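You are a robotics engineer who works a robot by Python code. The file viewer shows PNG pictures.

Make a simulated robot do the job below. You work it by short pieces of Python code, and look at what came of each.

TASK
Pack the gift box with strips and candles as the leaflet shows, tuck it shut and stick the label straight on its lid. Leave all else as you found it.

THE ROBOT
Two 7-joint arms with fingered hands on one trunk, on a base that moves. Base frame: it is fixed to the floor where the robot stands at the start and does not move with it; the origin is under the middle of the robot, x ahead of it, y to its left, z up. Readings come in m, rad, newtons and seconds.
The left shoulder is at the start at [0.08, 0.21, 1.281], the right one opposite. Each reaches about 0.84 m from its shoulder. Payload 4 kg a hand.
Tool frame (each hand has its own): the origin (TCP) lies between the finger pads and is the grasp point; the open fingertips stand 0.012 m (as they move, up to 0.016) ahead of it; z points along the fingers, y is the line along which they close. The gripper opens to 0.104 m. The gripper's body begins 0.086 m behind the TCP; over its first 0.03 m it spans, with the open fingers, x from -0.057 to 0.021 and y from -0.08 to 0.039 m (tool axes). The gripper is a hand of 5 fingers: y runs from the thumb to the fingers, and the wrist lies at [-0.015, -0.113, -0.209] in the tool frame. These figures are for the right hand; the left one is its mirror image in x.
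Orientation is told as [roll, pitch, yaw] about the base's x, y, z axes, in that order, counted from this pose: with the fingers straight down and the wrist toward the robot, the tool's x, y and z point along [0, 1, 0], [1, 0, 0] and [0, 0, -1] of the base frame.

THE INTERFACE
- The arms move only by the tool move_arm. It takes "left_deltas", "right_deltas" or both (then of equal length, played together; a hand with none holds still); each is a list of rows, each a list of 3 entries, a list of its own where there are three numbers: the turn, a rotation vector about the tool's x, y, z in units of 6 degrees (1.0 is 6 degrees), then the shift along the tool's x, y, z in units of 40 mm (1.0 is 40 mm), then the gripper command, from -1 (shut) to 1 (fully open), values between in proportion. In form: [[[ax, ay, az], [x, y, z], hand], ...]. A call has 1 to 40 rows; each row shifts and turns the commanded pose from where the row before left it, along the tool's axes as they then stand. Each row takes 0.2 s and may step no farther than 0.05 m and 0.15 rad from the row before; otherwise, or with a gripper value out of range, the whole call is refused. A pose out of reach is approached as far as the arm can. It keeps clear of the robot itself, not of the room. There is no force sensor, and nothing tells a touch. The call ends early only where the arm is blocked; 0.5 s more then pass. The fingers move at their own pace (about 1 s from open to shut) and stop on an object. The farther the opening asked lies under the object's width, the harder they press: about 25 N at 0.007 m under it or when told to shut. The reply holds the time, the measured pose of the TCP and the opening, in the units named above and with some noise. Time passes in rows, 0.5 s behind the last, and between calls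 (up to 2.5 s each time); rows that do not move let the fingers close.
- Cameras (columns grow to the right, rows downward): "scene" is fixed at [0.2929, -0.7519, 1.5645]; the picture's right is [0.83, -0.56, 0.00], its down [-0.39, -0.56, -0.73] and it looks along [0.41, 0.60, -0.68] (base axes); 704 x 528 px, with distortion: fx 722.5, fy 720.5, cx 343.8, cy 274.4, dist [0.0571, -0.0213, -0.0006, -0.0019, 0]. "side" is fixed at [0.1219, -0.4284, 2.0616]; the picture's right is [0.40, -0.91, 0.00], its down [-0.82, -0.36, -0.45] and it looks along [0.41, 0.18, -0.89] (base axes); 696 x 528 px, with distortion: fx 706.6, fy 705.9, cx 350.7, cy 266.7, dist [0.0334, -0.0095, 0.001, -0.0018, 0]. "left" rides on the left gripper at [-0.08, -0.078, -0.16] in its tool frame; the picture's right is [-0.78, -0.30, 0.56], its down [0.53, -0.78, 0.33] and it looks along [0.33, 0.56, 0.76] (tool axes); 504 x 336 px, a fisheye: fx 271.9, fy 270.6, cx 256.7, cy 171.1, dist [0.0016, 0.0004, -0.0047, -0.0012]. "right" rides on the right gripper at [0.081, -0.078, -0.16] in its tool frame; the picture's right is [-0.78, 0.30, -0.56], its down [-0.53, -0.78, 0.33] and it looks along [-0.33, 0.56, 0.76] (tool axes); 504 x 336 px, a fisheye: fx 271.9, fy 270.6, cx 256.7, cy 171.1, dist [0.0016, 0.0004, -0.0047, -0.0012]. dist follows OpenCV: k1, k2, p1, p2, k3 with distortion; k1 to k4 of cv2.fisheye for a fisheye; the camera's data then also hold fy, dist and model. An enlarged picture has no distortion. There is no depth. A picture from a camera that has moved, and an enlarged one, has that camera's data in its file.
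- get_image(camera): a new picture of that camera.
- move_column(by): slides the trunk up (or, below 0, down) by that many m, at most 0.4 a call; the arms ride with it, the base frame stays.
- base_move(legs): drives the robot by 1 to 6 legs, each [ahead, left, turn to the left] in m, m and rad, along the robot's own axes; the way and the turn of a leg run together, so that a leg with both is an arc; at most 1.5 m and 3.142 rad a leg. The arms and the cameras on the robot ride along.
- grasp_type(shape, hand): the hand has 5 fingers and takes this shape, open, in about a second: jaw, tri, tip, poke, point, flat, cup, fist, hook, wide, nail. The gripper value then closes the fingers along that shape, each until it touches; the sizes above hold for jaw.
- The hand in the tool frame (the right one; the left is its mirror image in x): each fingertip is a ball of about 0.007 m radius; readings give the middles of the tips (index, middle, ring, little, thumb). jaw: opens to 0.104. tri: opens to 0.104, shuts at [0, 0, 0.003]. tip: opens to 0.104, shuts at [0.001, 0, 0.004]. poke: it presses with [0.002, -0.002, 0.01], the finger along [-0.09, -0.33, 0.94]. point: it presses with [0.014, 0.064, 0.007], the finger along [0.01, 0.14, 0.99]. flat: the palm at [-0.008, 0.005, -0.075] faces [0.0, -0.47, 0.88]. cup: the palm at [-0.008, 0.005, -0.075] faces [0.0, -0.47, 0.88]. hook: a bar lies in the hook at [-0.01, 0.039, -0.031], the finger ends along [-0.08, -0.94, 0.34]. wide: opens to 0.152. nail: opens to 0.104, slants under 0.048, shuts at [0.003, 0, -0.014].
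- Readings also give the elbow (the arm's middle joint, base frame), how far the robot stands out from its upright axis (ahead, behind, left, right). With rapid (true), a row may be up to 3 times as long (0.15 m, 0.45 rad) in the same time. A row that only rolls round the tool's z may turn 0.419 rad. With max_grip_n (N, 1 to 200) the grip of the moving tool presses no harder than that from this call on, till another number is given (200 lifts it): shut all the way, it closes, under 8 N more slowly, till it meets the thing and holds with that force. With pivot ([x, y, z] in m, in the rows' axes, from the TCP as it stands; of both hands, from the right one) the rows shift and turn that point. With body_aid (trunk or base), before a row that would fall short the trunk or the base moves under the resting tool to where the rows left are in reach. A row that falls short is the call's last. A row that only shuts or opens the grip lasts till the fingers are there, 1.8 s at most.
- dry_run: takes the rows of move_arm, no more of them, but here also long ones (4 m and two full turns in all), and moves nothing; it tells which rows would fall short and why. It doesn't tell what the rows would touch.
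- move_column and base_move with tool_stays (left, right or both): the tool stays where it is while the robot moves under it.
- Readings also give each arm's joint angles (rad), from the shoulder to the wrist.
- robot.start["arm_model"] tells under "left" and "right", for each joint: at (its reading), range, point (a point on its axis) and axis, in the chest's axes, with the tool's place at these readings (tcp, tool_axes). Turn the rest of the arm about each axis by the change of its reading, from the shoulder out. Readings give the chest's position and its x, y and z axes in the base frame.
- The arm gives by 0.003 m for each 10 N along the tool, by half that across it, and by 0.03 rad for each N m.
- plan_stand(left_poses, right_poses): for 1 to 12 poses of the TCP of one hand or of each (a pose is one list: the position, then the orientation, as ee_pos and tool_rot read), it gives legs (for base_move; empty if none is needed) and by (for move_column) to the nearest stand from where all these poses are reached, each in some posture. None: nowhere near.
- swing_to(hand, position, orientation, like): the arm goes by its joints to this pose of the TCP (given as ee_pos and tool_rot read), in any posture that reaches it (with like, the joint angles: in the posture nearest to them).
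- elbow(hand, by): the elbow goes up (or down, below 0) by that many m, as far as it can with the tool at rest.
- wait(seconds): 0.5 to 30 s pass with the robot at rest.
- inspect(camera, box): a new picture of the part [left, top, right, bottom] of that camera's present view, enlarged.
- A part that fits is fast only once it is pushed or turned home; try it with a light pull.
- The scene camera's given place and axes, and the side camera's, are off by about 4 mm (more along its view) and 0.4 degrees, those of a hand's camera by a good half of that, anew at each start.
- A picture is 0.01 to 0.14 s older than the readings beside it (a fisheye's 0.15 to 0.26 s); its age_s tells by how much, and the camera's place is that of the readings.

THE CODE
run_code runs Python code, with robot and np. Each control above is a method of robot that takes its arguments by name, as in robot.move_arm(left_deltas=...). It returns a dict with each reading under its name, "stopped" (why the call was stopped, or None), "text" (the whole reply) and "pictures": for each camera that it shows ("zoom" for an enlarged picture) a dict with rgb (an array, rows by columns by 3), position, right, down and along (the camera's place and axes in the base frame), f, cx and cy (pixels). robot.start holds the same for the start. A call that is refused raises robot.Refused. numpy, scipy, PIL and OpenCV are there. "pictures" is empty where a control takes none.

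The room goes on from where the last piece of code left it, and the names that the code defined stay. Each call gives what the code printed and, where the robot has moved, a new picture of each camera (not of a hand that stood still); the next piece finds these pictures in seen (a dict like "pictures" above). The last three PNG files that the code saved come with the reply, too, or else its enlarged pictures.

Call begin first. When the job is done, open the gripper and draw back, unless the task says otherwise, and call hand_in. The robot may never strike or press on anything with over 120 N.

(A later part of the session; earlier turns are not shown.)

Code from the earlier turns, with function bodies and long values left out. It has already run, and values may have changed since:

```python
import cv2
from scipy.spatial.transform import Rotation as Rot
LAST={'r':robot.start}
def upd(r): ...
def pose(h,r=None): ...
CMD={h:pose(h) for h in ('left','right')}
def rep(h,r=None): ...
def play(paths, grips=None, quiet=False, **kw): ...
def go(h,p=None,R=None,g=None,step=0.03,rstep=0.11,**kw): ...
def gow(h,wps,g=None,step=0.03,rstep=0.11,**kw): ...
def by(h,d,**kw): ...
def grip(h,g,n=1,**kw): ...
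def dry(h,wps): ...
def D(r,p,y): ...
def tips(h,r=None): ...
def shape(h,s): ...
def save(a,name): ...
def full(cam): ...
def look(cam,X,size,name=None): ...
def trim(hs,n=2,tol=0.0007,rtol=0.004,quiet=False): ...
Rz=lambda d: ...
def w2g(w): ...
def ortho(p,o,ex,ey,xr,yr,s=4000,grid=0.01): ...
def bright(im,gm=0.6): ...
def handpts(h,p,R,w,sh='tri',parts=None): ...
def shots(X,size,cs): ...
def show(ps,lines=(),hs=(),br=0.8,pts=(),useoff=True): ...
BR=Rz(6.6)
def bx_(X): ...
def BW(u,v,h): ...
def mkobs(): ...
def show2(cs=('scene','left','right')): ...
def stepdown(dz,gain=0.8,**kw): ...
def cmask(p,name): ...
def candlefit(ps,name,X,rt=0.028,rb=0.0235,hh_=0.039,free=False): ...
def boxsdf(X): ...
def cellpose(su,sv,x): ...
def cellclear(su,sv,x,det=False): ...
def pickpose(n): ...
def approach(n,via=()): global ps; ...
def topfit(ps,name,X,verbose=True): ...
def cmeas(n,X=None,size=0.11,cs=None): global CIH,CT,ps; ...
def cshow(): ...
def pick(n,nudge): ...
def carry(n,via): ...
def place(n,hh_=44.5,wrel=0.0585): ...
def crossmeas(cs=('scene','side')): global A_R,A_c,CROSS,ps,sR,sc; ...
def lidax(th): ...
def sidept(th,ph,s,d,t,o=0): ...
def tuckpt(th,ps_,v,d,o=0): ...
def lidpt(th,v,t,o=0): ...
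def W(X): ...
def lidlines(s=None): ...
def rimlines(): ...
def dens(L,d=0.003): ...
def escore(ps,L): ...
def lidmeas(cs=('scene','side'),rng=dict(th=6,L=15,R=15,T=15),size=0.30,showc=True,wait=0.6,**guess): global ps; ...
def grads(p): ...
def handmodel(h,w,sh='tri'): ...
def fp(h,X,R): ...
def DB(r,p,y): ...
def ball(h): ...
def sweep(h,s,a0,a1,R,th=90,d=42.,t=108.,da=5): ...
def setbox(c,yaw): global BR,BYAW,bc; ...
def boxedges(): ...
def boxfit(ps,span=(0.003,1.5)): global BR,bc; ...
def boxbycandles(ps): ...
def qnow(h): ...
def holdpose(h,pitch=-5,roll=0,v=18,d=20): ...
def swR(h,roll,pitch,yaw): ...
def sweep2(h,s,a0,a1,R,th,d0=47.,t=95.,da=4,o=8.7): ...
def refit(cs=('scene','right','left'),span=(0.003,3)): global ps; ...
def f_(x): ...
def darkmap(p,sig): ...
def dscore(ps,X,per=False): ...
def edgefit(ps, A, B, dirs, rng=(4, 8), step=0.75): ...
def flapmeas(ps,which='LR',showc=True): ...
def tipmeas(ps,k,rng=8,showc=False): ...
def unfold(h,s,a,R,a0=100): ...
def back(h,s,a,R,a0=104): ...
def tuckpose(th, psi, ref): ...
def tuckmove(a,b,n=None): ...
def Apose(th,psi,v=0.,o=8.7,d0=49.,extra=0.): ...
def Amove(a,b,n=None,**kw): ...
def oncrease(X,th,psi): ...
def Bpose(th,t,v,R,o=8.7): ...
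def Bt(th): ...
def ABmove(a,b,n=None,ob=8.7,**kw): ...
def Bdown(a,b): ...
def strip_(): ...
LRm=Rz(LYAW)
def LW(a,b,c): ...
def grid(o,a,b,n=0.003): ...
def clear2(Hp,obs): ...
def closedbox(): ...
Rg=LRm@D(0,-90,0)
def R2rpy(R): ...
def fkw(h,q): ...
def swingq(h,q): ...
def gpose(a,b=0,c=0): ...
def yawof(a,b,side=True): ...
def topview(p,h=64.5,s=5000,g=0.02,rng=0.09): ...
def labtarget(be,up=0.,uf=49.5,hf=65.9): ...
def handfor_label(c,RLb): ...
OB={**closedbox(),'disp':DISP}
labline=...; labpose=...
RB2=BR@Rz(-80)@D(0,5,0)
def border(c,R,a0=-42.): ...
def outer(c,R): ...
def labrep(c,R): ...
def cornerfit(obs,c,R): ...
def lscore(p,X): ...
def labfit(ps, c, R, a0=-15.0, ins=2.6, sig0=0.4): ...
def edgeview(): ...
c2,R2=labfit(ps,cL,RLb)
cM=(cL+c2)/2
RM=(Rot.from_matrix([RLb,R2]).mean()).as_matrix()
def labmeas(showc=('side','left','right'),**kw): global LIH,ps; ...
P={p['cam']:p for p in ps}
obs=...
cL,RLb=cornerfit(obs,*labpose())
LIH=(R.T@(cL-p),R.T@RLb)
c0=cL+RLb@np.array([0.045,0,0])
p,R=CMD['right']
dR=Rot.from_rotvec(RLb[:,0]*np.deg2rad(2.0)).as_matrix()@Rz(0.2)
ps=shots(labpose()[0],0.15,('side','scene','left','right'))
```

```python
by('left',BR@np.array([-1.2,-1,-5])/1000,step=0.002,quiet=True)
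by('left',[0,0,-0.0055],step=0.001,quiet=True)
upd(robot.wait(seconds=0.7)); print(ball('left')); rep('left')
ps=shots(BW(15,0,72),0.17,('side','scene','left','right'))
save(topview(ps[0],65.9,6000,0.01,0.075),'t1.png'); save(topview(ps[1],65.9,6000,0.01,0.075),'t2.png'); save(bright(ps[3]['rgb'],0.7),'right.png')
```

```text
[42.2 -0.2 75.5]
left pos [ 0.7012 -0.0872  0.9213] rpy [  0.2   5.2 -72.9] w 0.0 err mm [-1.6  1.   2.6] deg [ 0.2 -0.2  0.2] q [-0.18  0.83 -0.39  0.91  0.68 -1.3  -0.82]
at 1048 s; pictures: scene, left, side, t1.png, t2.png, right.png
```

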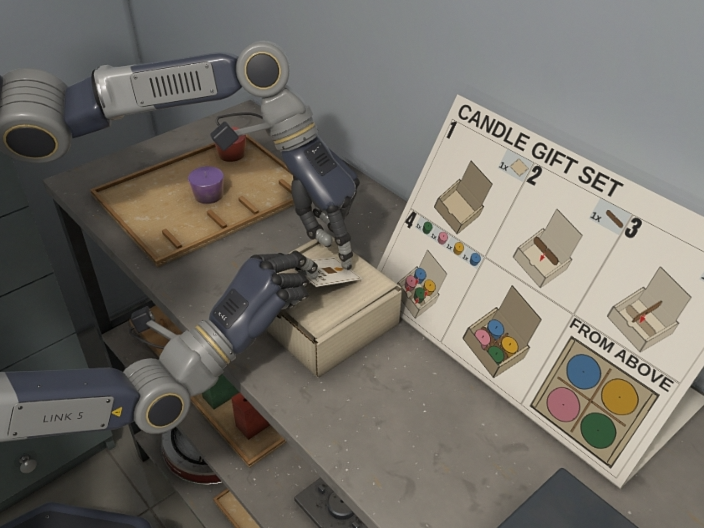

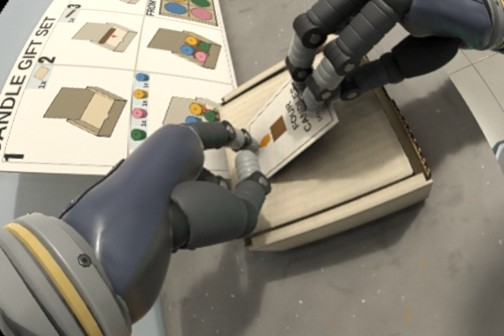

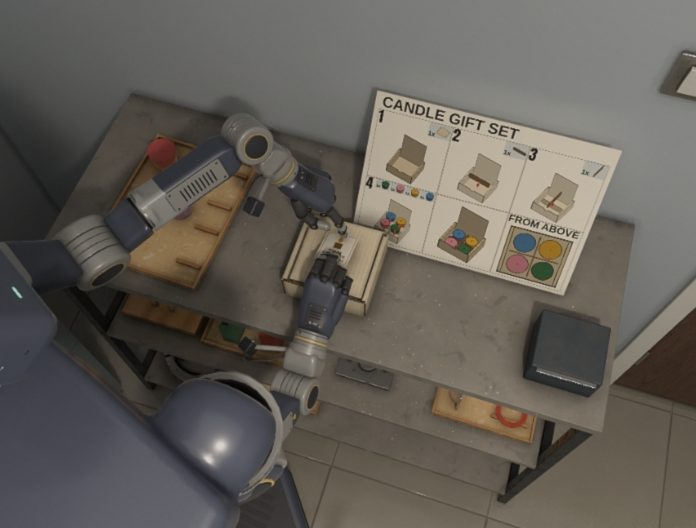

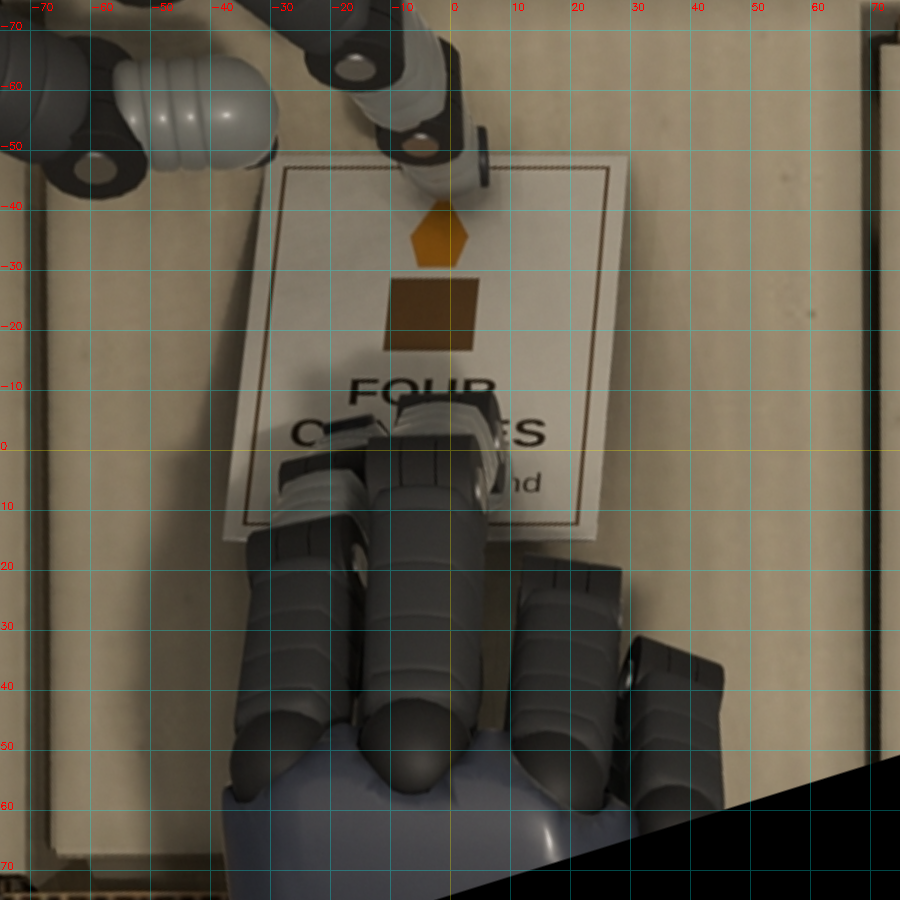

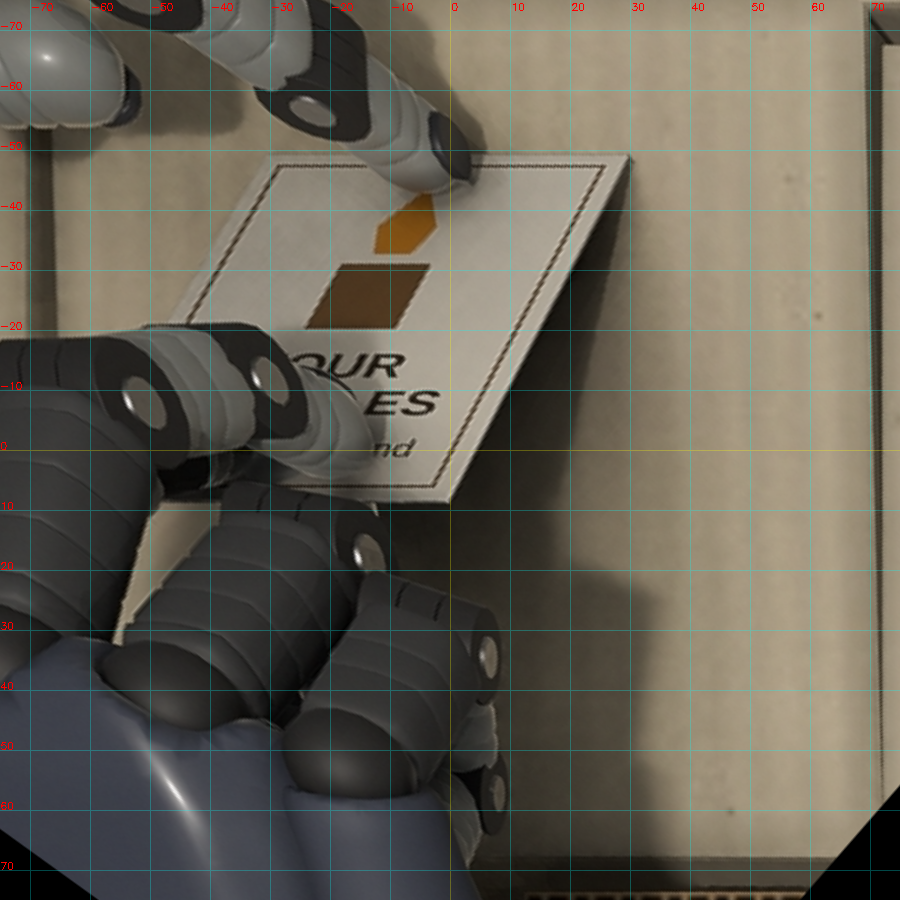

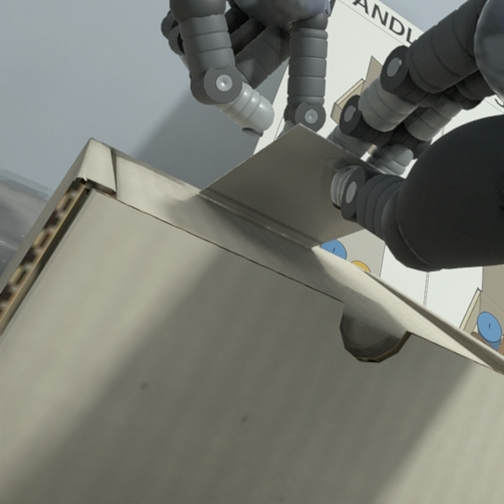

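```python
by('left',[0,0,-0.0015],step=0.001,quiet=True)
p,R=CMD['right']
print(clear2(handpts('right',p+[0,0,0.002],R,0.010,'tri'),OB))
play({'right':[(p+[0,0,0.0007*k],R) for k in(1,2,3,3)]},{'right':w2g(0.010)})
upd(robot.wait(seconds=0.5)); print(ball('left'), bx_(tips('right'))[[0,1,4]])
ps=shots(BW(15,0,72),0.17,('side','right')); save(topview(ps[0],65.9,4000,0.01,0.075),'t1.png'); save(bright(ps[1]['rgb'],0.7),'right.png')
```

```text
(0.0104, 'box', 'thumb')
right pos [ 0.6384 -0.1612  0.9413] rpy [  4.4 -71.3   2.1] w 0.0102 err mm [ 0.7 -1.8 -0.3] deg [-0.5 -0.2  0.1] q [ 0.72 -0.32 -0.58  1.36 -0.42  0.82  0.24]
[43.   1.5 74.7] [[-19.4   6.3 112.4]
 [-19.4 -10.8 111.2]
 [-27.2  -1.9  88.2]]
at 1051 s; pictures: scene, right, left, side, t1.png, right.png
```

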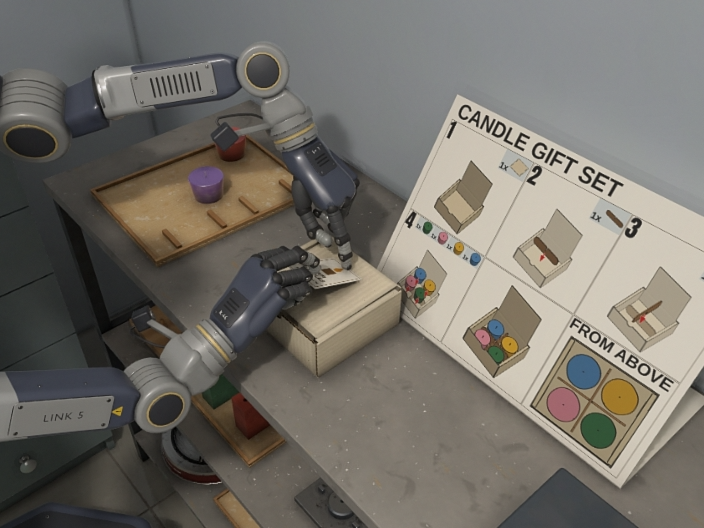

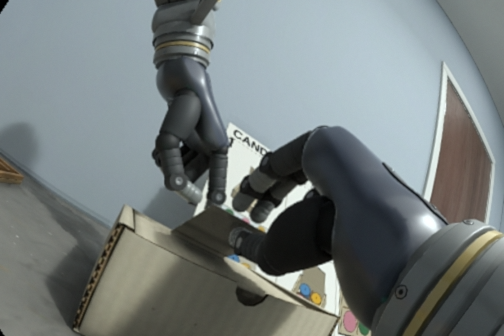

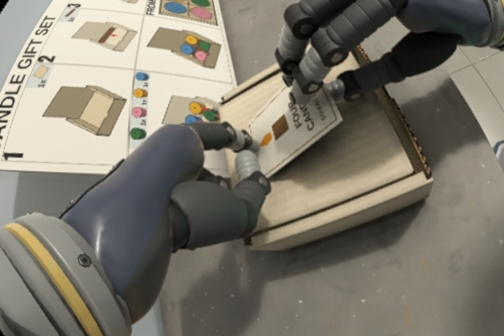

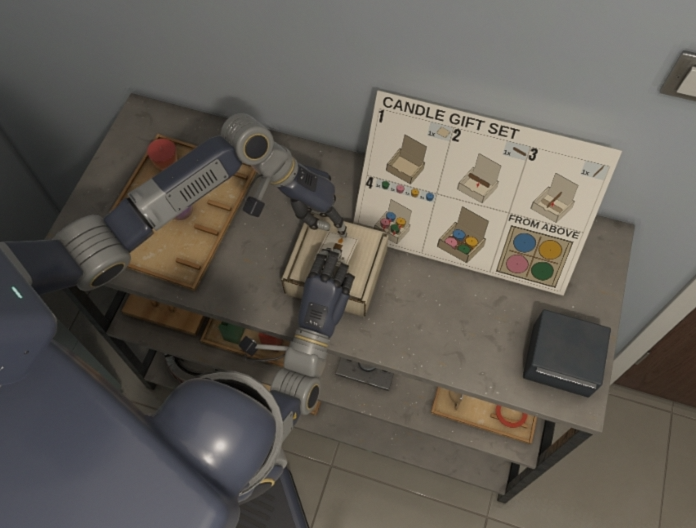

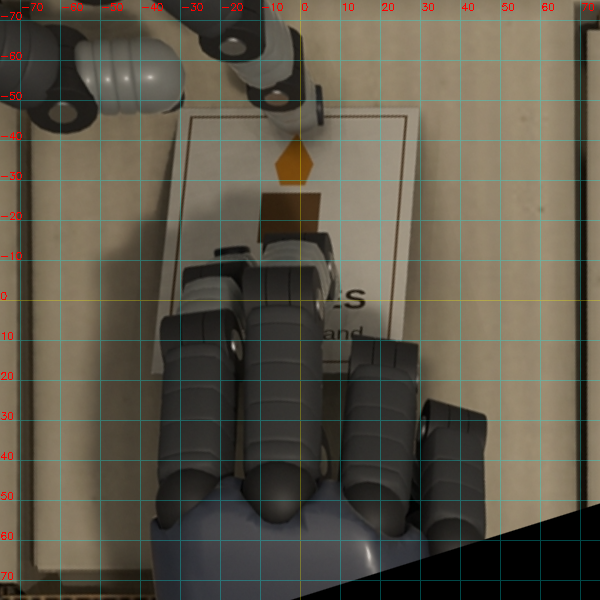

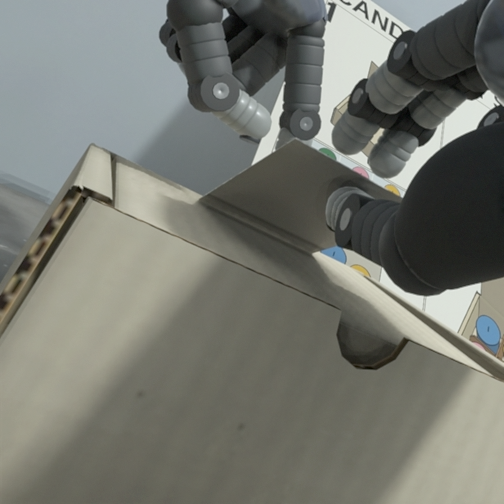

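```python
p,R=CMD['right']; pl,Rl=CMD['left']
path=[(p+BR@np.array([-du,0,-dz])/1000,R) for du,dz in [(0,1),(0.5,2),(1,3),(2,4),(3.5,4.5),(5,5),(6.5,5),(8,5),(9.5,5),(11,5),(12.5,5),(14,5),(15.5,5),(17,5),(18.5,5),(20,5),(22,5),(24,5),(27,4),(31,2)]]
print(min(clear2(handpts('right',*z,0.010,'tri'),OB) for z in path))
play({'right':path,'left':[(pl+[0,0,-0.0017*min(1,(k+1)/12)],Rl) for k in range(len(path))]})
upd(robot.wait(seconds=0.6)); print(ball('left'))
ps=shots(BW(5,0,66),0.2,('side','scene','right')); save(topview(ps[0],65.0,5000,0.01,0.085),'t1.png'); save(bright(ps[1]['rgb'],0.8),'scene.png'); save(bright(ps[2]['rgb'],0.7),'right.png')
```

```text
(0.0055, 'box', 'thumb')
right pos [ 0.6058 -0.1636  0.9409] rpy [  4.4 -71.3   2.1] w 0.0102 err mm [-1.1 -0.5  1.3] deg [-0.5 -0.2  0.1] q [ 0.62 -0.41 -0.44  1.41 -0.46  0.87  0.26]
left pos [ 0.7014 -0.0875  0.917 ] rpy [  0.1   5.2 -73.1] w 0.0961 err mm [-1.4  0.7  1.5] deg [ 0.2 -0.1  0.1] q [-0.18  0.83 -0.39  0.9   0.68 -1.29 -0.83]
[41.8  0.1 72.1]
at 1056 s; pictures: scene, right, side, t1.png, scene.png, right.png
```

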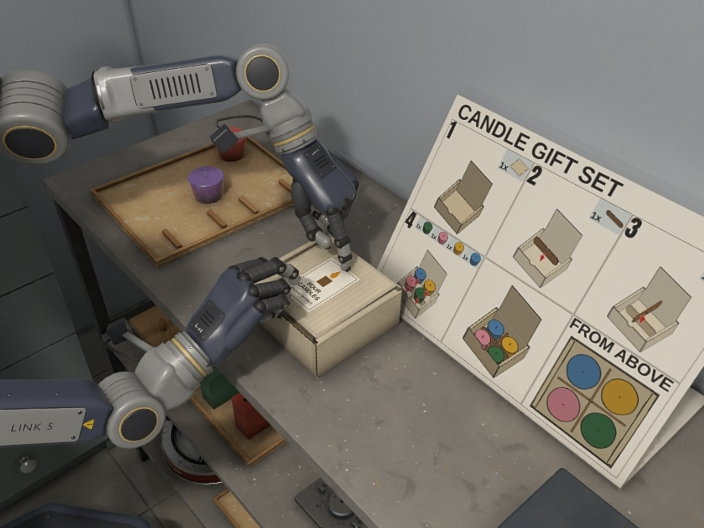

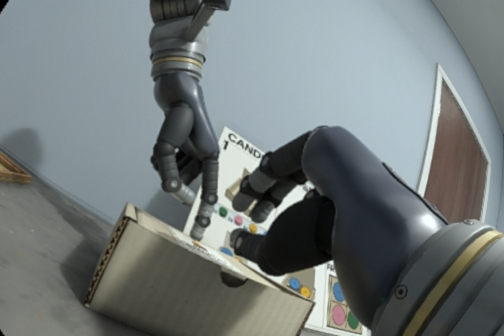

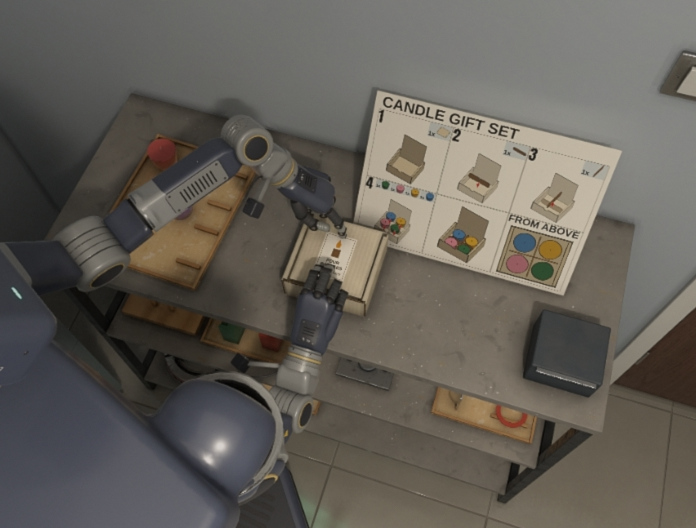

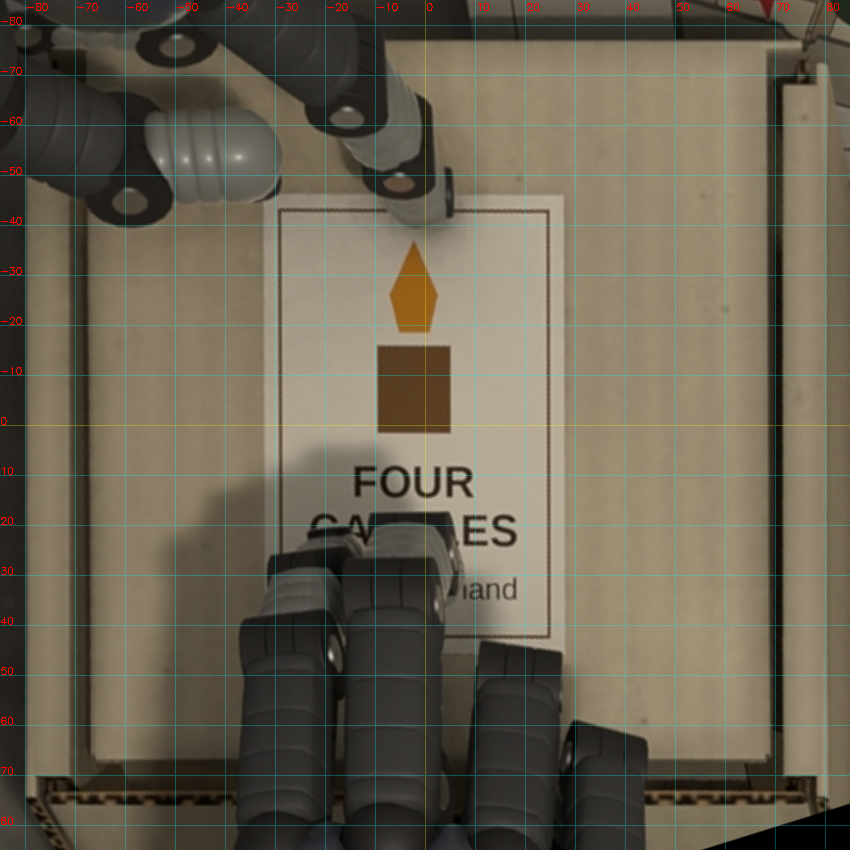

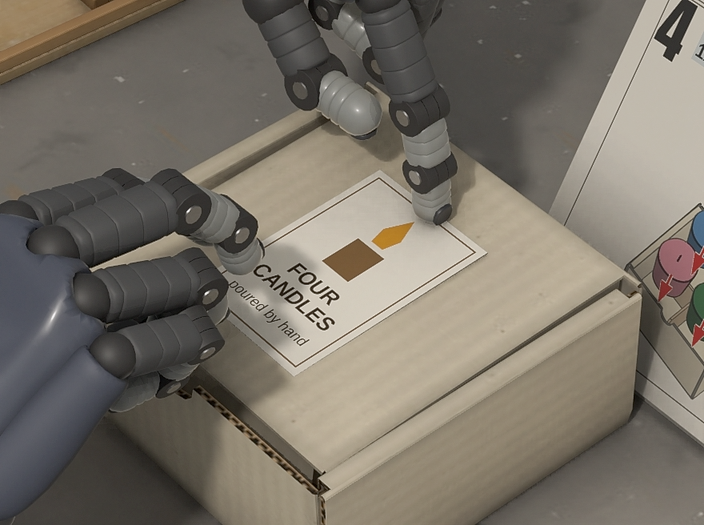

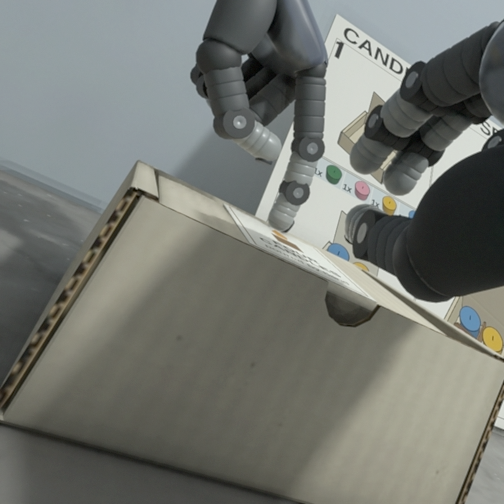

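```python
by('left',[0,0,-0.002],step=0.001,quiet=True)
by('right',BR@np.array([-0.05,0,0.03]),step=0.012,quiet=True)
go('right',CMD['right'][0]+np.array([-0.02,-0.17,0.06]),D(0,-70,0))
by('left',[0,0,0.016],step=0.003,quiet=True)
def press(u,v,over=5.0,hold=1.0):
    hc=72.5-(42-u)*0.0255
    go('left',*fp('left',(u,v,hc+8),RB2),step=0.012,quiet=True); trim('left',n=1,quiet=True)
    go('left',*fp('left',(u,v,hc-over),RB2),step=0.002,quiet=True); upd(robot.wait(seconds=hold))
    print((u,v),ball('left'),'short by',round((pose('left')[0]-CMD['left'][0])[2]*1000,1),LAST['r']['left_fingertips'][0])
    go('left',*fp('left',(u,v,hc+8),RB2),step=0.003,quiet=True)
press(1,2,hold=2); press(-34,2)
ps=shots(BW(5,0,66),0.22,('side','scene')); save(topview(ps[0],65.0,5000,0.01,0.085),'t1.png')
```

```text
right pos [ 0.5355 -0.3421  1.0324] rpy [ -0.9 -69.9   0.9] w 0.0102 err mm [-1.8 -3.   2.8] deg [-0.3  0.1  0.1] q [ 0.19 -0.56  0.39  1.83 -0.61  0.8   0.82]
(1, 2) [ 0.   1.3 69.4] short by 3.0 [-0.0136, 0.0622, 0.001]
(-34, 2) [-34.1   0.3  68.2] short by 2.1 [-0.0136, 0.0612, 0.0004]
at 1077 s; pictures: scene, right, left, side, t1.png
```

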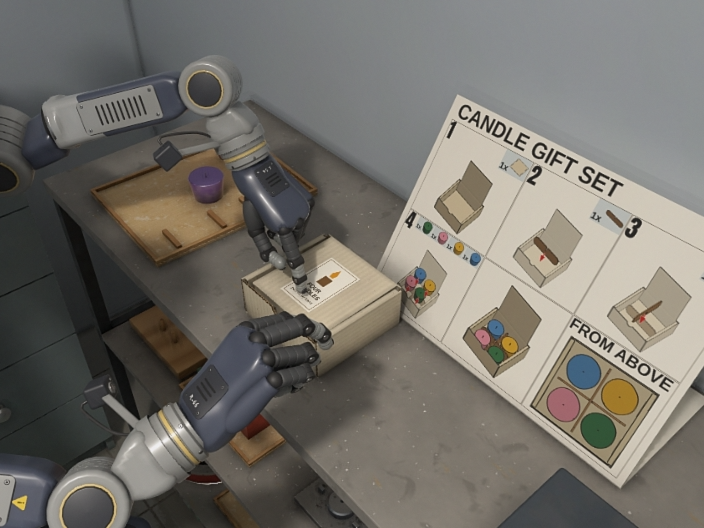

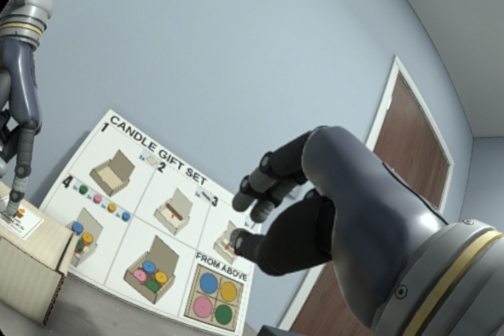

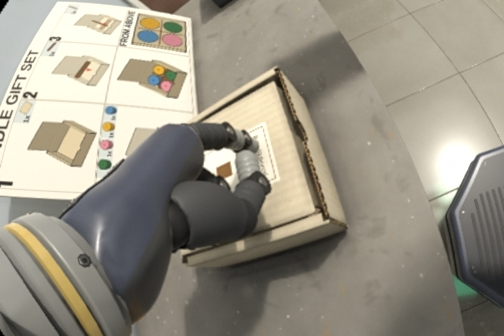

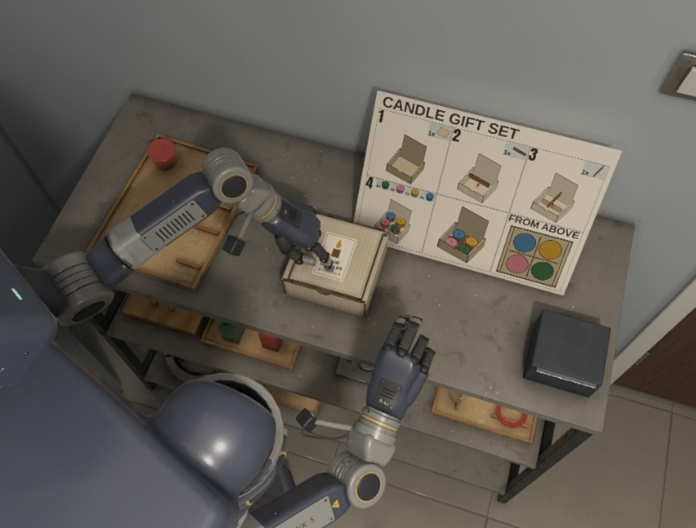

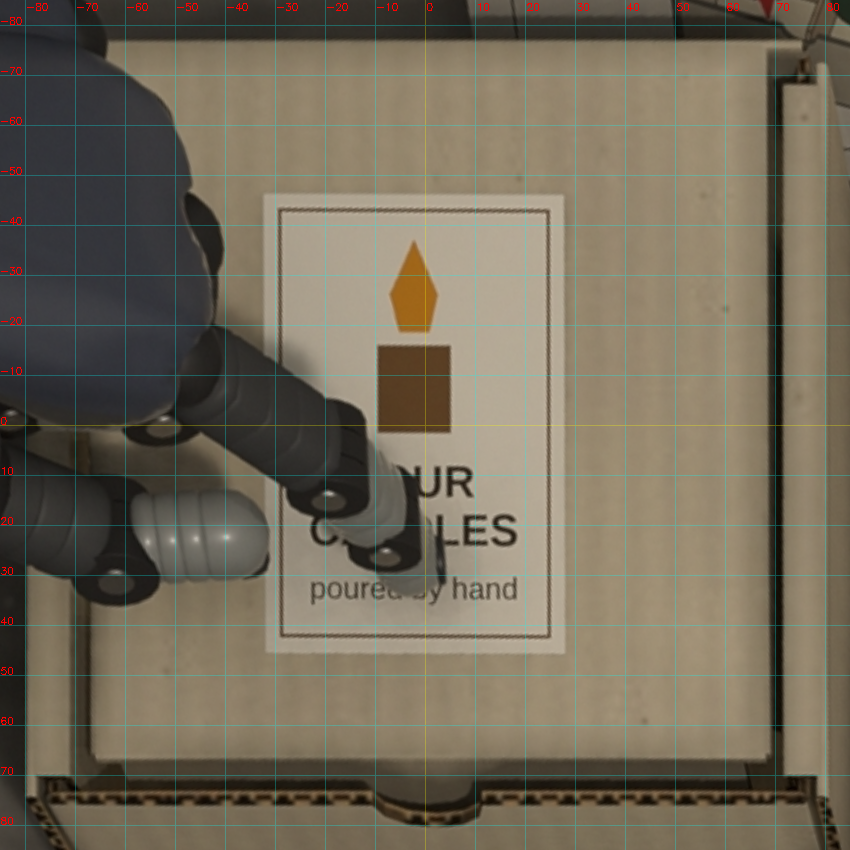

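```python
for u,v in((-36,24),(-36,-20),(1,-20),(38,-20),(38,2),(38,24),(1,24),(20,2),(-18,2)): press(u,v,over=6,hold=0.8)
press(1,2,over=8.5,hold=3)
go('left',*fp('left',(1,10,130),RB2),step=0.012)
go('left',*fp('left',(-10,170,230),BR@Rz(-45)@D(0,-10,0)))
upd(robot.wait(seconds=1))
ps=shots(BW(5,0,60),0.24,('side','scene','left')); save(topview(ps[0],65.0,5000,0.01,0.085),'t1.png'); save(bright(ps[1]['rgb'],0.85),'scene.png'); save(bright(ps[2]['rgb'],0.85),'left.png')
```

```text
(-36, 24) [-34.3  21.5  69.2] short by 2.8 [-0.0141, 0.0621, -0.0012]
(-36, -20) [-33.7 -20.1  66.5] short by 1.6 [-0.0134, 0.0626, 0.0003]
(1, -20) [ -1.4 -21.8  69.7] short by 3.2 [-0.0143, 0.063, 0.0001]
(38, -20) [ 36.4 -21.8  71.5] short by 4.0 [-0.0143, 0.063, 0.0001]
(38, 2) [37.4  0.2 72.5] short by 4.9 [-0.0145, 0.0631, -0.0005]
(38, 24) [38.6 21.9 71.5] short by 3.6 [-0.0139, 0.0631, -0.0002]
(1, 24) [ 3.3 23.6 68.5] short by 1.7 [-0.0138, 0.0632, -0.0002]
(20, 2) [17.9  1.3 69.6] short by 3.1 [-0.014, 0.0629, 0.0001]
(-18, 2) [-17.9   1.1  68.1] short by 2.5 [-0.0142, 0.0633, 0.0]
(1, 2) [ 1.8 -0.6 68.4] short by 3.7 [-0.0139, 0.0631, -0.0002]
left pos [ 0.6591 -0.0828  0.9723] rpy [ -0.2   4.9 -73.1] w 0.0001 err mm [ 0.2 -0.4 -2.9] deg [-0.1  0.1  0.1] q [-0.14  0.76 -0.4   1.22  0.65 -1.5  -0.68]
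left pos [0.5964 0.0622 1.0577] rpy [  0.  -10.4 -38. ] w 0.0001 err mm [ 2.1  1.9 -1.2] deg [-0.2 -0.3  0.1] q [ 0.15  0.33 -0.22  2.06  0.48 -1.62 -0.35]
at 1149 s; pictures: scene, left, side, t1.png, scene.png, left.png
```

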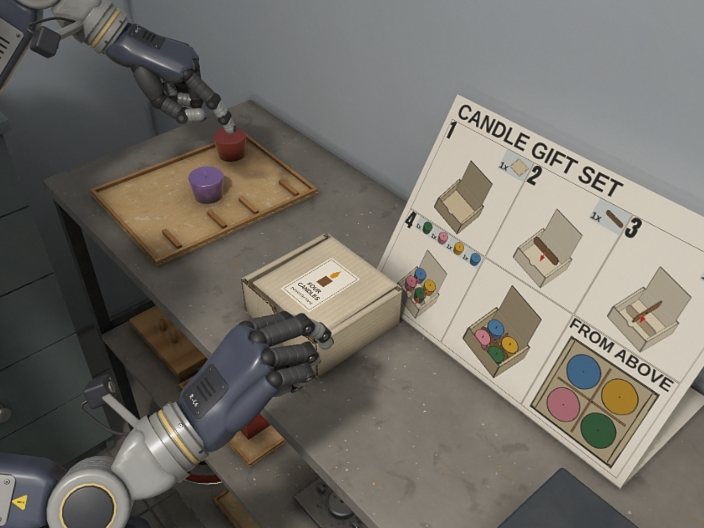

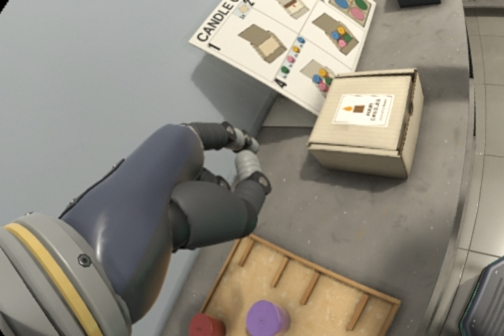

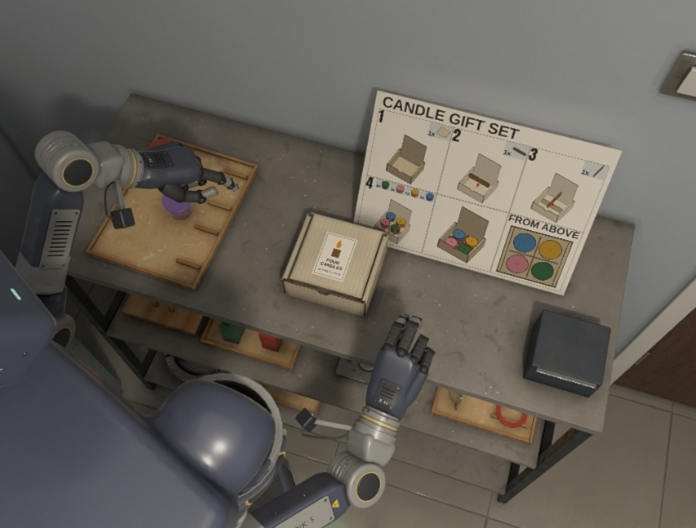

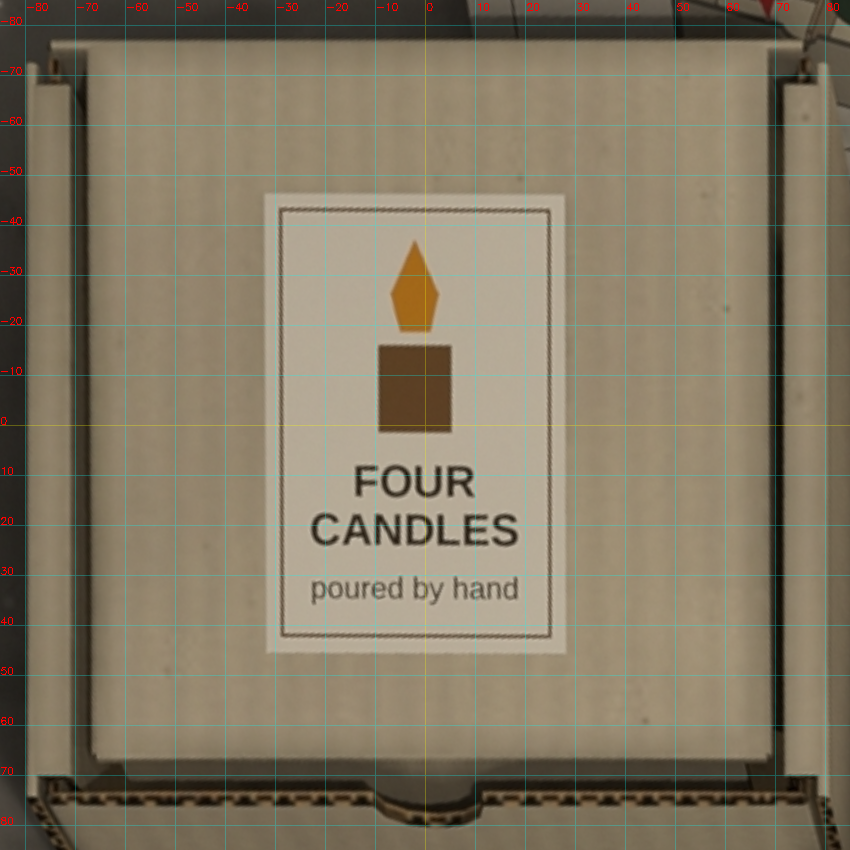

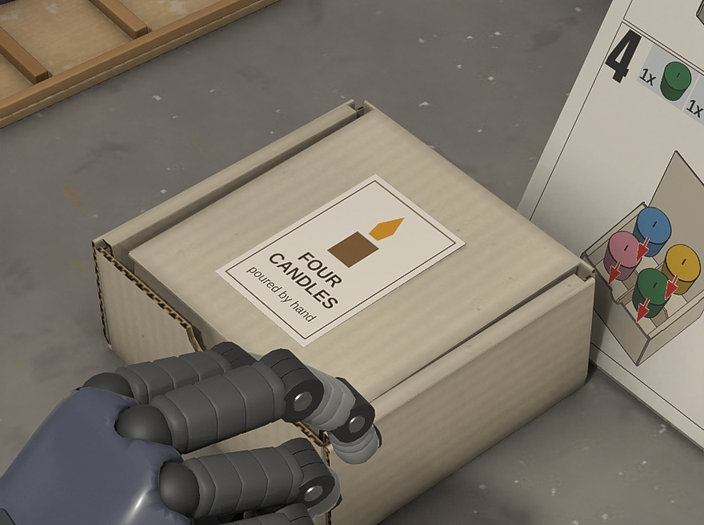

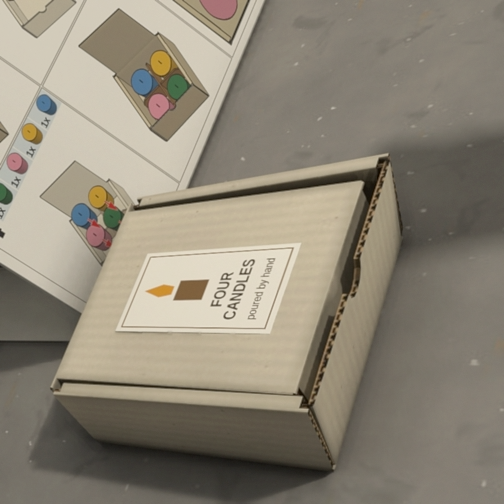

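```python
before=ortho(ps[0],BW(0,0,65),-BR[:,1],-BR[:,0],(-0.085,0.085),(-0.085,0.085),4000,0)
gow('left',[fp('left',(0,30,140),RB2),fp('left',(-30,-14,82),RB2)],step=0.02); trim('left',n=2,quiet=True)
hc=72.5-72*0.0255
go('left',*fp('left',(-30,-14,hc-2.2),RB2),step=0.002,quiet=True); upd(robot.wait(seconds=0.5)); print(ball('left'),(pose('left')[0]-CMD['left'][0])*1000)
go('left',*fp('left',(-30,0,hc-2.2),RB2),step=0.0015,quiet=True); upd(robot.wait(seconds=0.5)); print(ball('left'),(pose('left')[0]-CMD['left'][0])*1000)
go('left',*fp('left',(-30,0,hc+15),RB2),step=0.004,quiet=True)
gow('left',[fp('left',(-20,20,140),RB2),fp('left',(-10,170,230),BR@Rz(-45)@D(0,-10,0))])
upd(robot.wait(seconds=0.6))
ps=shots(BW(5,0,60),0.24,('side',))
after=ortho(ps[0],BW(0,0,65),-BR[:,1],-BR[:,0],(-0.085,0.085),(-0.085,0.085),4000,0)
g0,g1=[cv2.cvtColor(z,cv2.COLOR_RGB2GRAY).astype(np.float32) for z in(before,after)]
for nm,(a,b,c,d) in {'label top':(140,330,190,470),'label bottom':(370,540,190,470),'box front':(580,680,10,670),'box back':(10,110,10,330)}.items():
    print(nm,np.round(np.array(cv2.phaseCorrelate(g0[a:b,c:d].copy(),g1[a:b,c:d].copy(),cv2.createHanningWindow((d-c,b-a),cv2.CV_32F))[0])/4,2),'mm')
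save(np.hstack([before,after]),'cmp.png')
```

```text
left pos [ 0.6308 -0.1107  0.9258] rpy [ -0.3   5.  -73.3] w 0.0001 err mm [-0.2 -0.8 -1.4] deg [-0.1  0.3 -0.1] q [-0.2   0.65 -0.43  1.22  0.61 -1.37 -0.66]
[-31.7 -15.8  69.7] [-0.6224 -1.7337  1.5729]
[-31.1   2.8  68.9] [-0.5578  2.8656  0.8729]
left pos [0.5941 0.0593 1.0605] rpy [ -0.3 -10.2 -37.8] w 0.0001 err mm [-0.2 -1.   1.6] deg [-0.4  0.1  0.3] q [ 0.16  0.34 -0.25  2.07  0.48 -1.64 -0.32]
label top [-0.  0.] mm
label bottom [-0.    0.02] mm
box front [0.12 0.02] mm
box back [0.01 0.  ] mm
at 1164 s; pictures: scene, left, side, cmp.png
```

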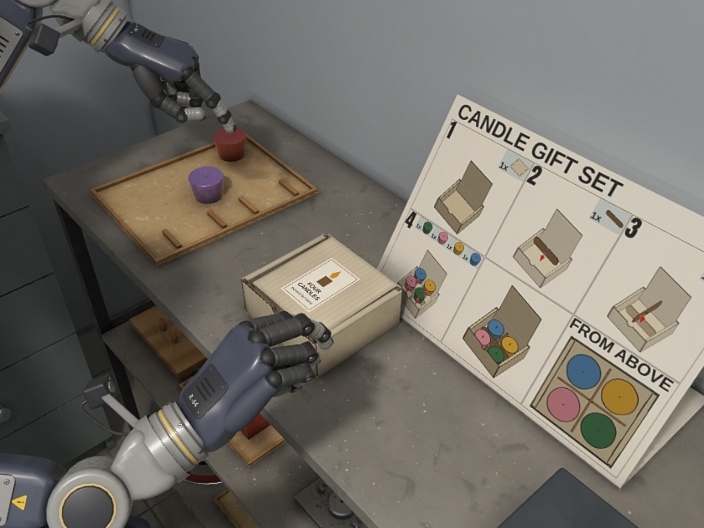

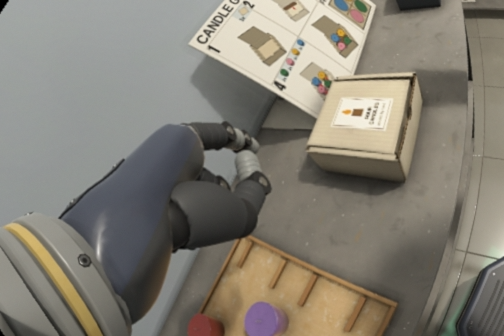

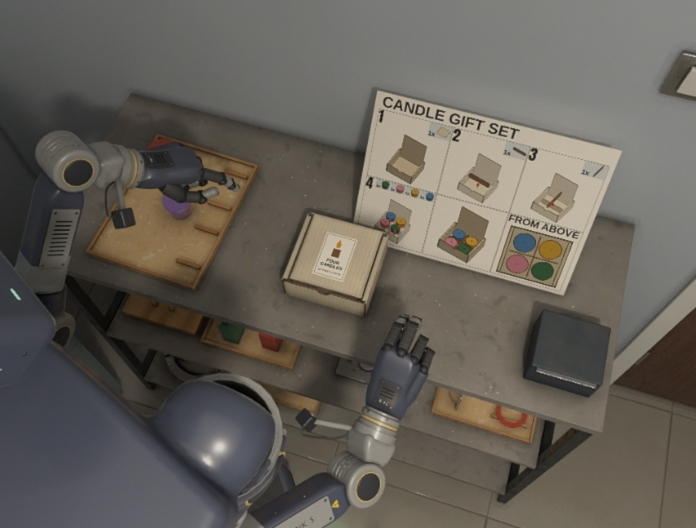

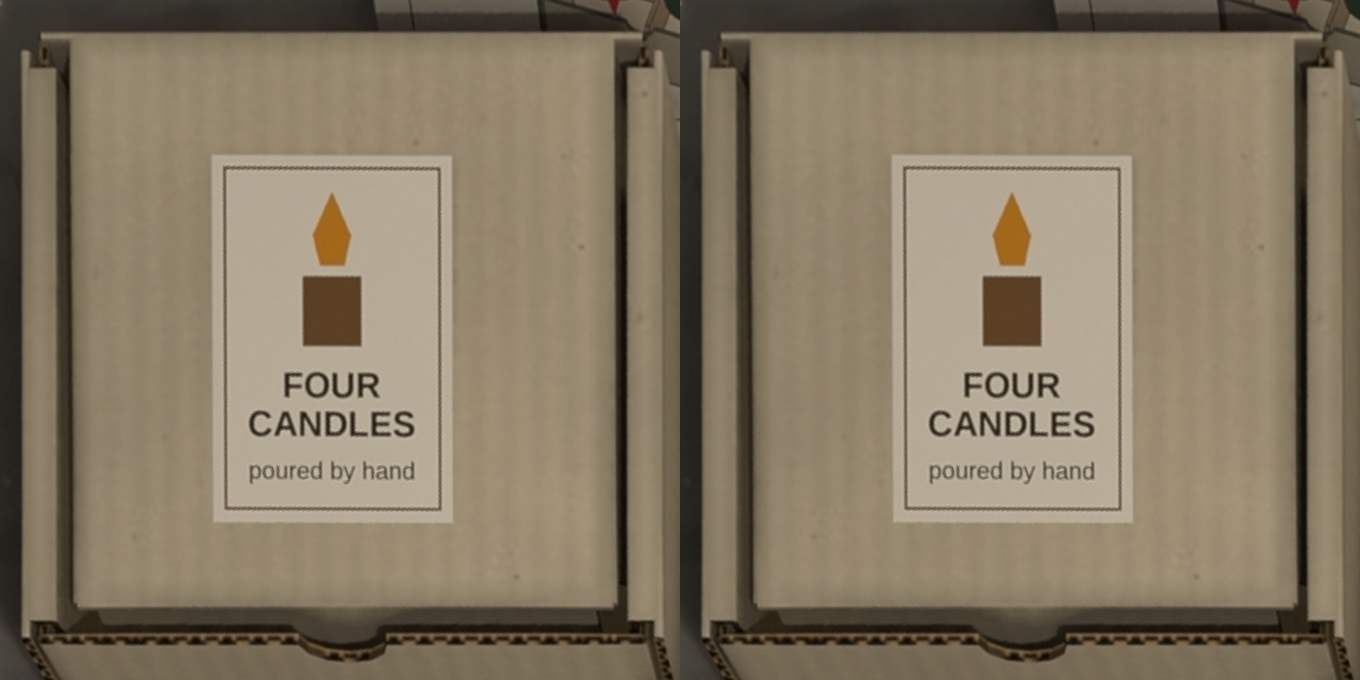

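```python
tl=(np.array([0.53,0.20,1.13]),D(0,-25,-10)); tr=(np.array([0.52,-0.45,1.12]),D(0,-75,0))
for h,t in(('left',tl),('right',tr)):
    r=dry(h,[t])
    if 'every row' in r['text']: go(h,*t)
shape('left','jaw'); shape('right','jaw'); grip('left',1,3,max_grip_n=200); grip('right',1,3,max_grip_n=200)
upd(robot.wait(seconds=20))
s0=robot.start['pictures']['scene']['rgb']; s1=full('scene')['rgb']; d0=robot.start['pictures']['side']['rgb']; d1=full('side')['rgb']
save(np.vstack([np.hstack([s0,s1]),np.pad(np.hstack([d0,d1]),((0,0),(0,16),(0,0)))]),'cmp.png')
g0,g1=[cv2.cvtColor(z,cv2.COLOR_RGB2GRAY).astype(np.float32) for z in(s0,s1)]
for nm,(a,b,c,d) in {'leaflet':(130,400,480,700),'red candle':(120,170,205,255),'purple candle':(160,210,180,232),'tray':(160,265,90,200)}.items():
    print(nm,np.round(cv2.phaseCorrelate(g0[a:b,c:d].copy(),g1[a:b,c:d].copy(),cv2.createHanningWindow((d-c,b-a),cv2.CV_32F))[0],2),'px')
p=look('scene',BW(0,0,50),0.3); save(bright(p['rgb'],0.85),'scene.png')
```

```text
every row is in reach
left fingertips at the last pose, as now bent (base frame): [[0.582, 0.178, 1.157], [0.501, 0.216, 1.181], [0.499, 0.232, 1.183], [0.5, 0.244, 1.188], [0.542, 0.181, 1.168]]
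left pos [0.5319 0.2014 1.1311] rpy [ -0.1 -24.8 -10.3] w 0.0001 err mm [1.9 1.4 1.1] deg [-0.1  0.2 -0.3] q [ 0.47  0.12  0.04  2.51  0.6  -1.66 -0.32]
every row is in reach
right fingertips at the last pose, as now bent (base frame): [[0.526, -0.439, 1.132], [0.526, -0.457, 1.133], [0.463, -0.473, 1.13], [0.457, -0.485, 1.13], [0.518, -0.449, 1.109]]
right pos [ 0.52   -0.4474  1.1235] rpy [ -0.9 -74.9   0.7] w 0.0102 err mm [0.  2.6 3.5] deg [-0.2  0.1 -0.2] q [-0.12 -0.41  1.06  1.85 -0.77  0.9   1.34]
left jaw [[-0.007, 0.0586, 0.002], [0.0116, 0.0552, 0.0042], [0.0279, 0.0513, 0.0015], [0.0415, 0.0468, -0.0144], [-0.001, -0.0569, 0.0032]] 0.0943
right jaw [[0.0055, 0.0577, 0.0025], [-0.0107, 0.0566, 0.0054], [-0.0281, 0.0548, 0.0009], [-0.0425, 0.0495, -0.0147], [-0.0008, -0.0596, 0.0018]] 0.0957
left pos [0.5318 0.201  1.1315] rpy [ -0.1 -24.7 -10.3] w 0.0959 err mm [1.8 1.  1.5] deg [-0.   0.3 -0.3] q [ 0.47  0.13  0.04  2.52  0.6  -1.66 -0.31]
right pos [ 0.5186 -0.4494  1.1231] rpy [ -0.9 -74.9   0.7] w 0.0956 err mm [-1.4  0.6  3.1] deg [-0.2  0.1 -0.2] q [-0.12 -0.41  1.06  1.85 -0.77  0.9   1.34]
leaflet [ 0.54 -0.02] px
red candle [-0.12  0.25] px
purple candle [0.18 0.21] px
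tray [-0.38 -1.  ] px
at 1192 s; pictures: scene, right, left, side, cmp.png, scene.png
```

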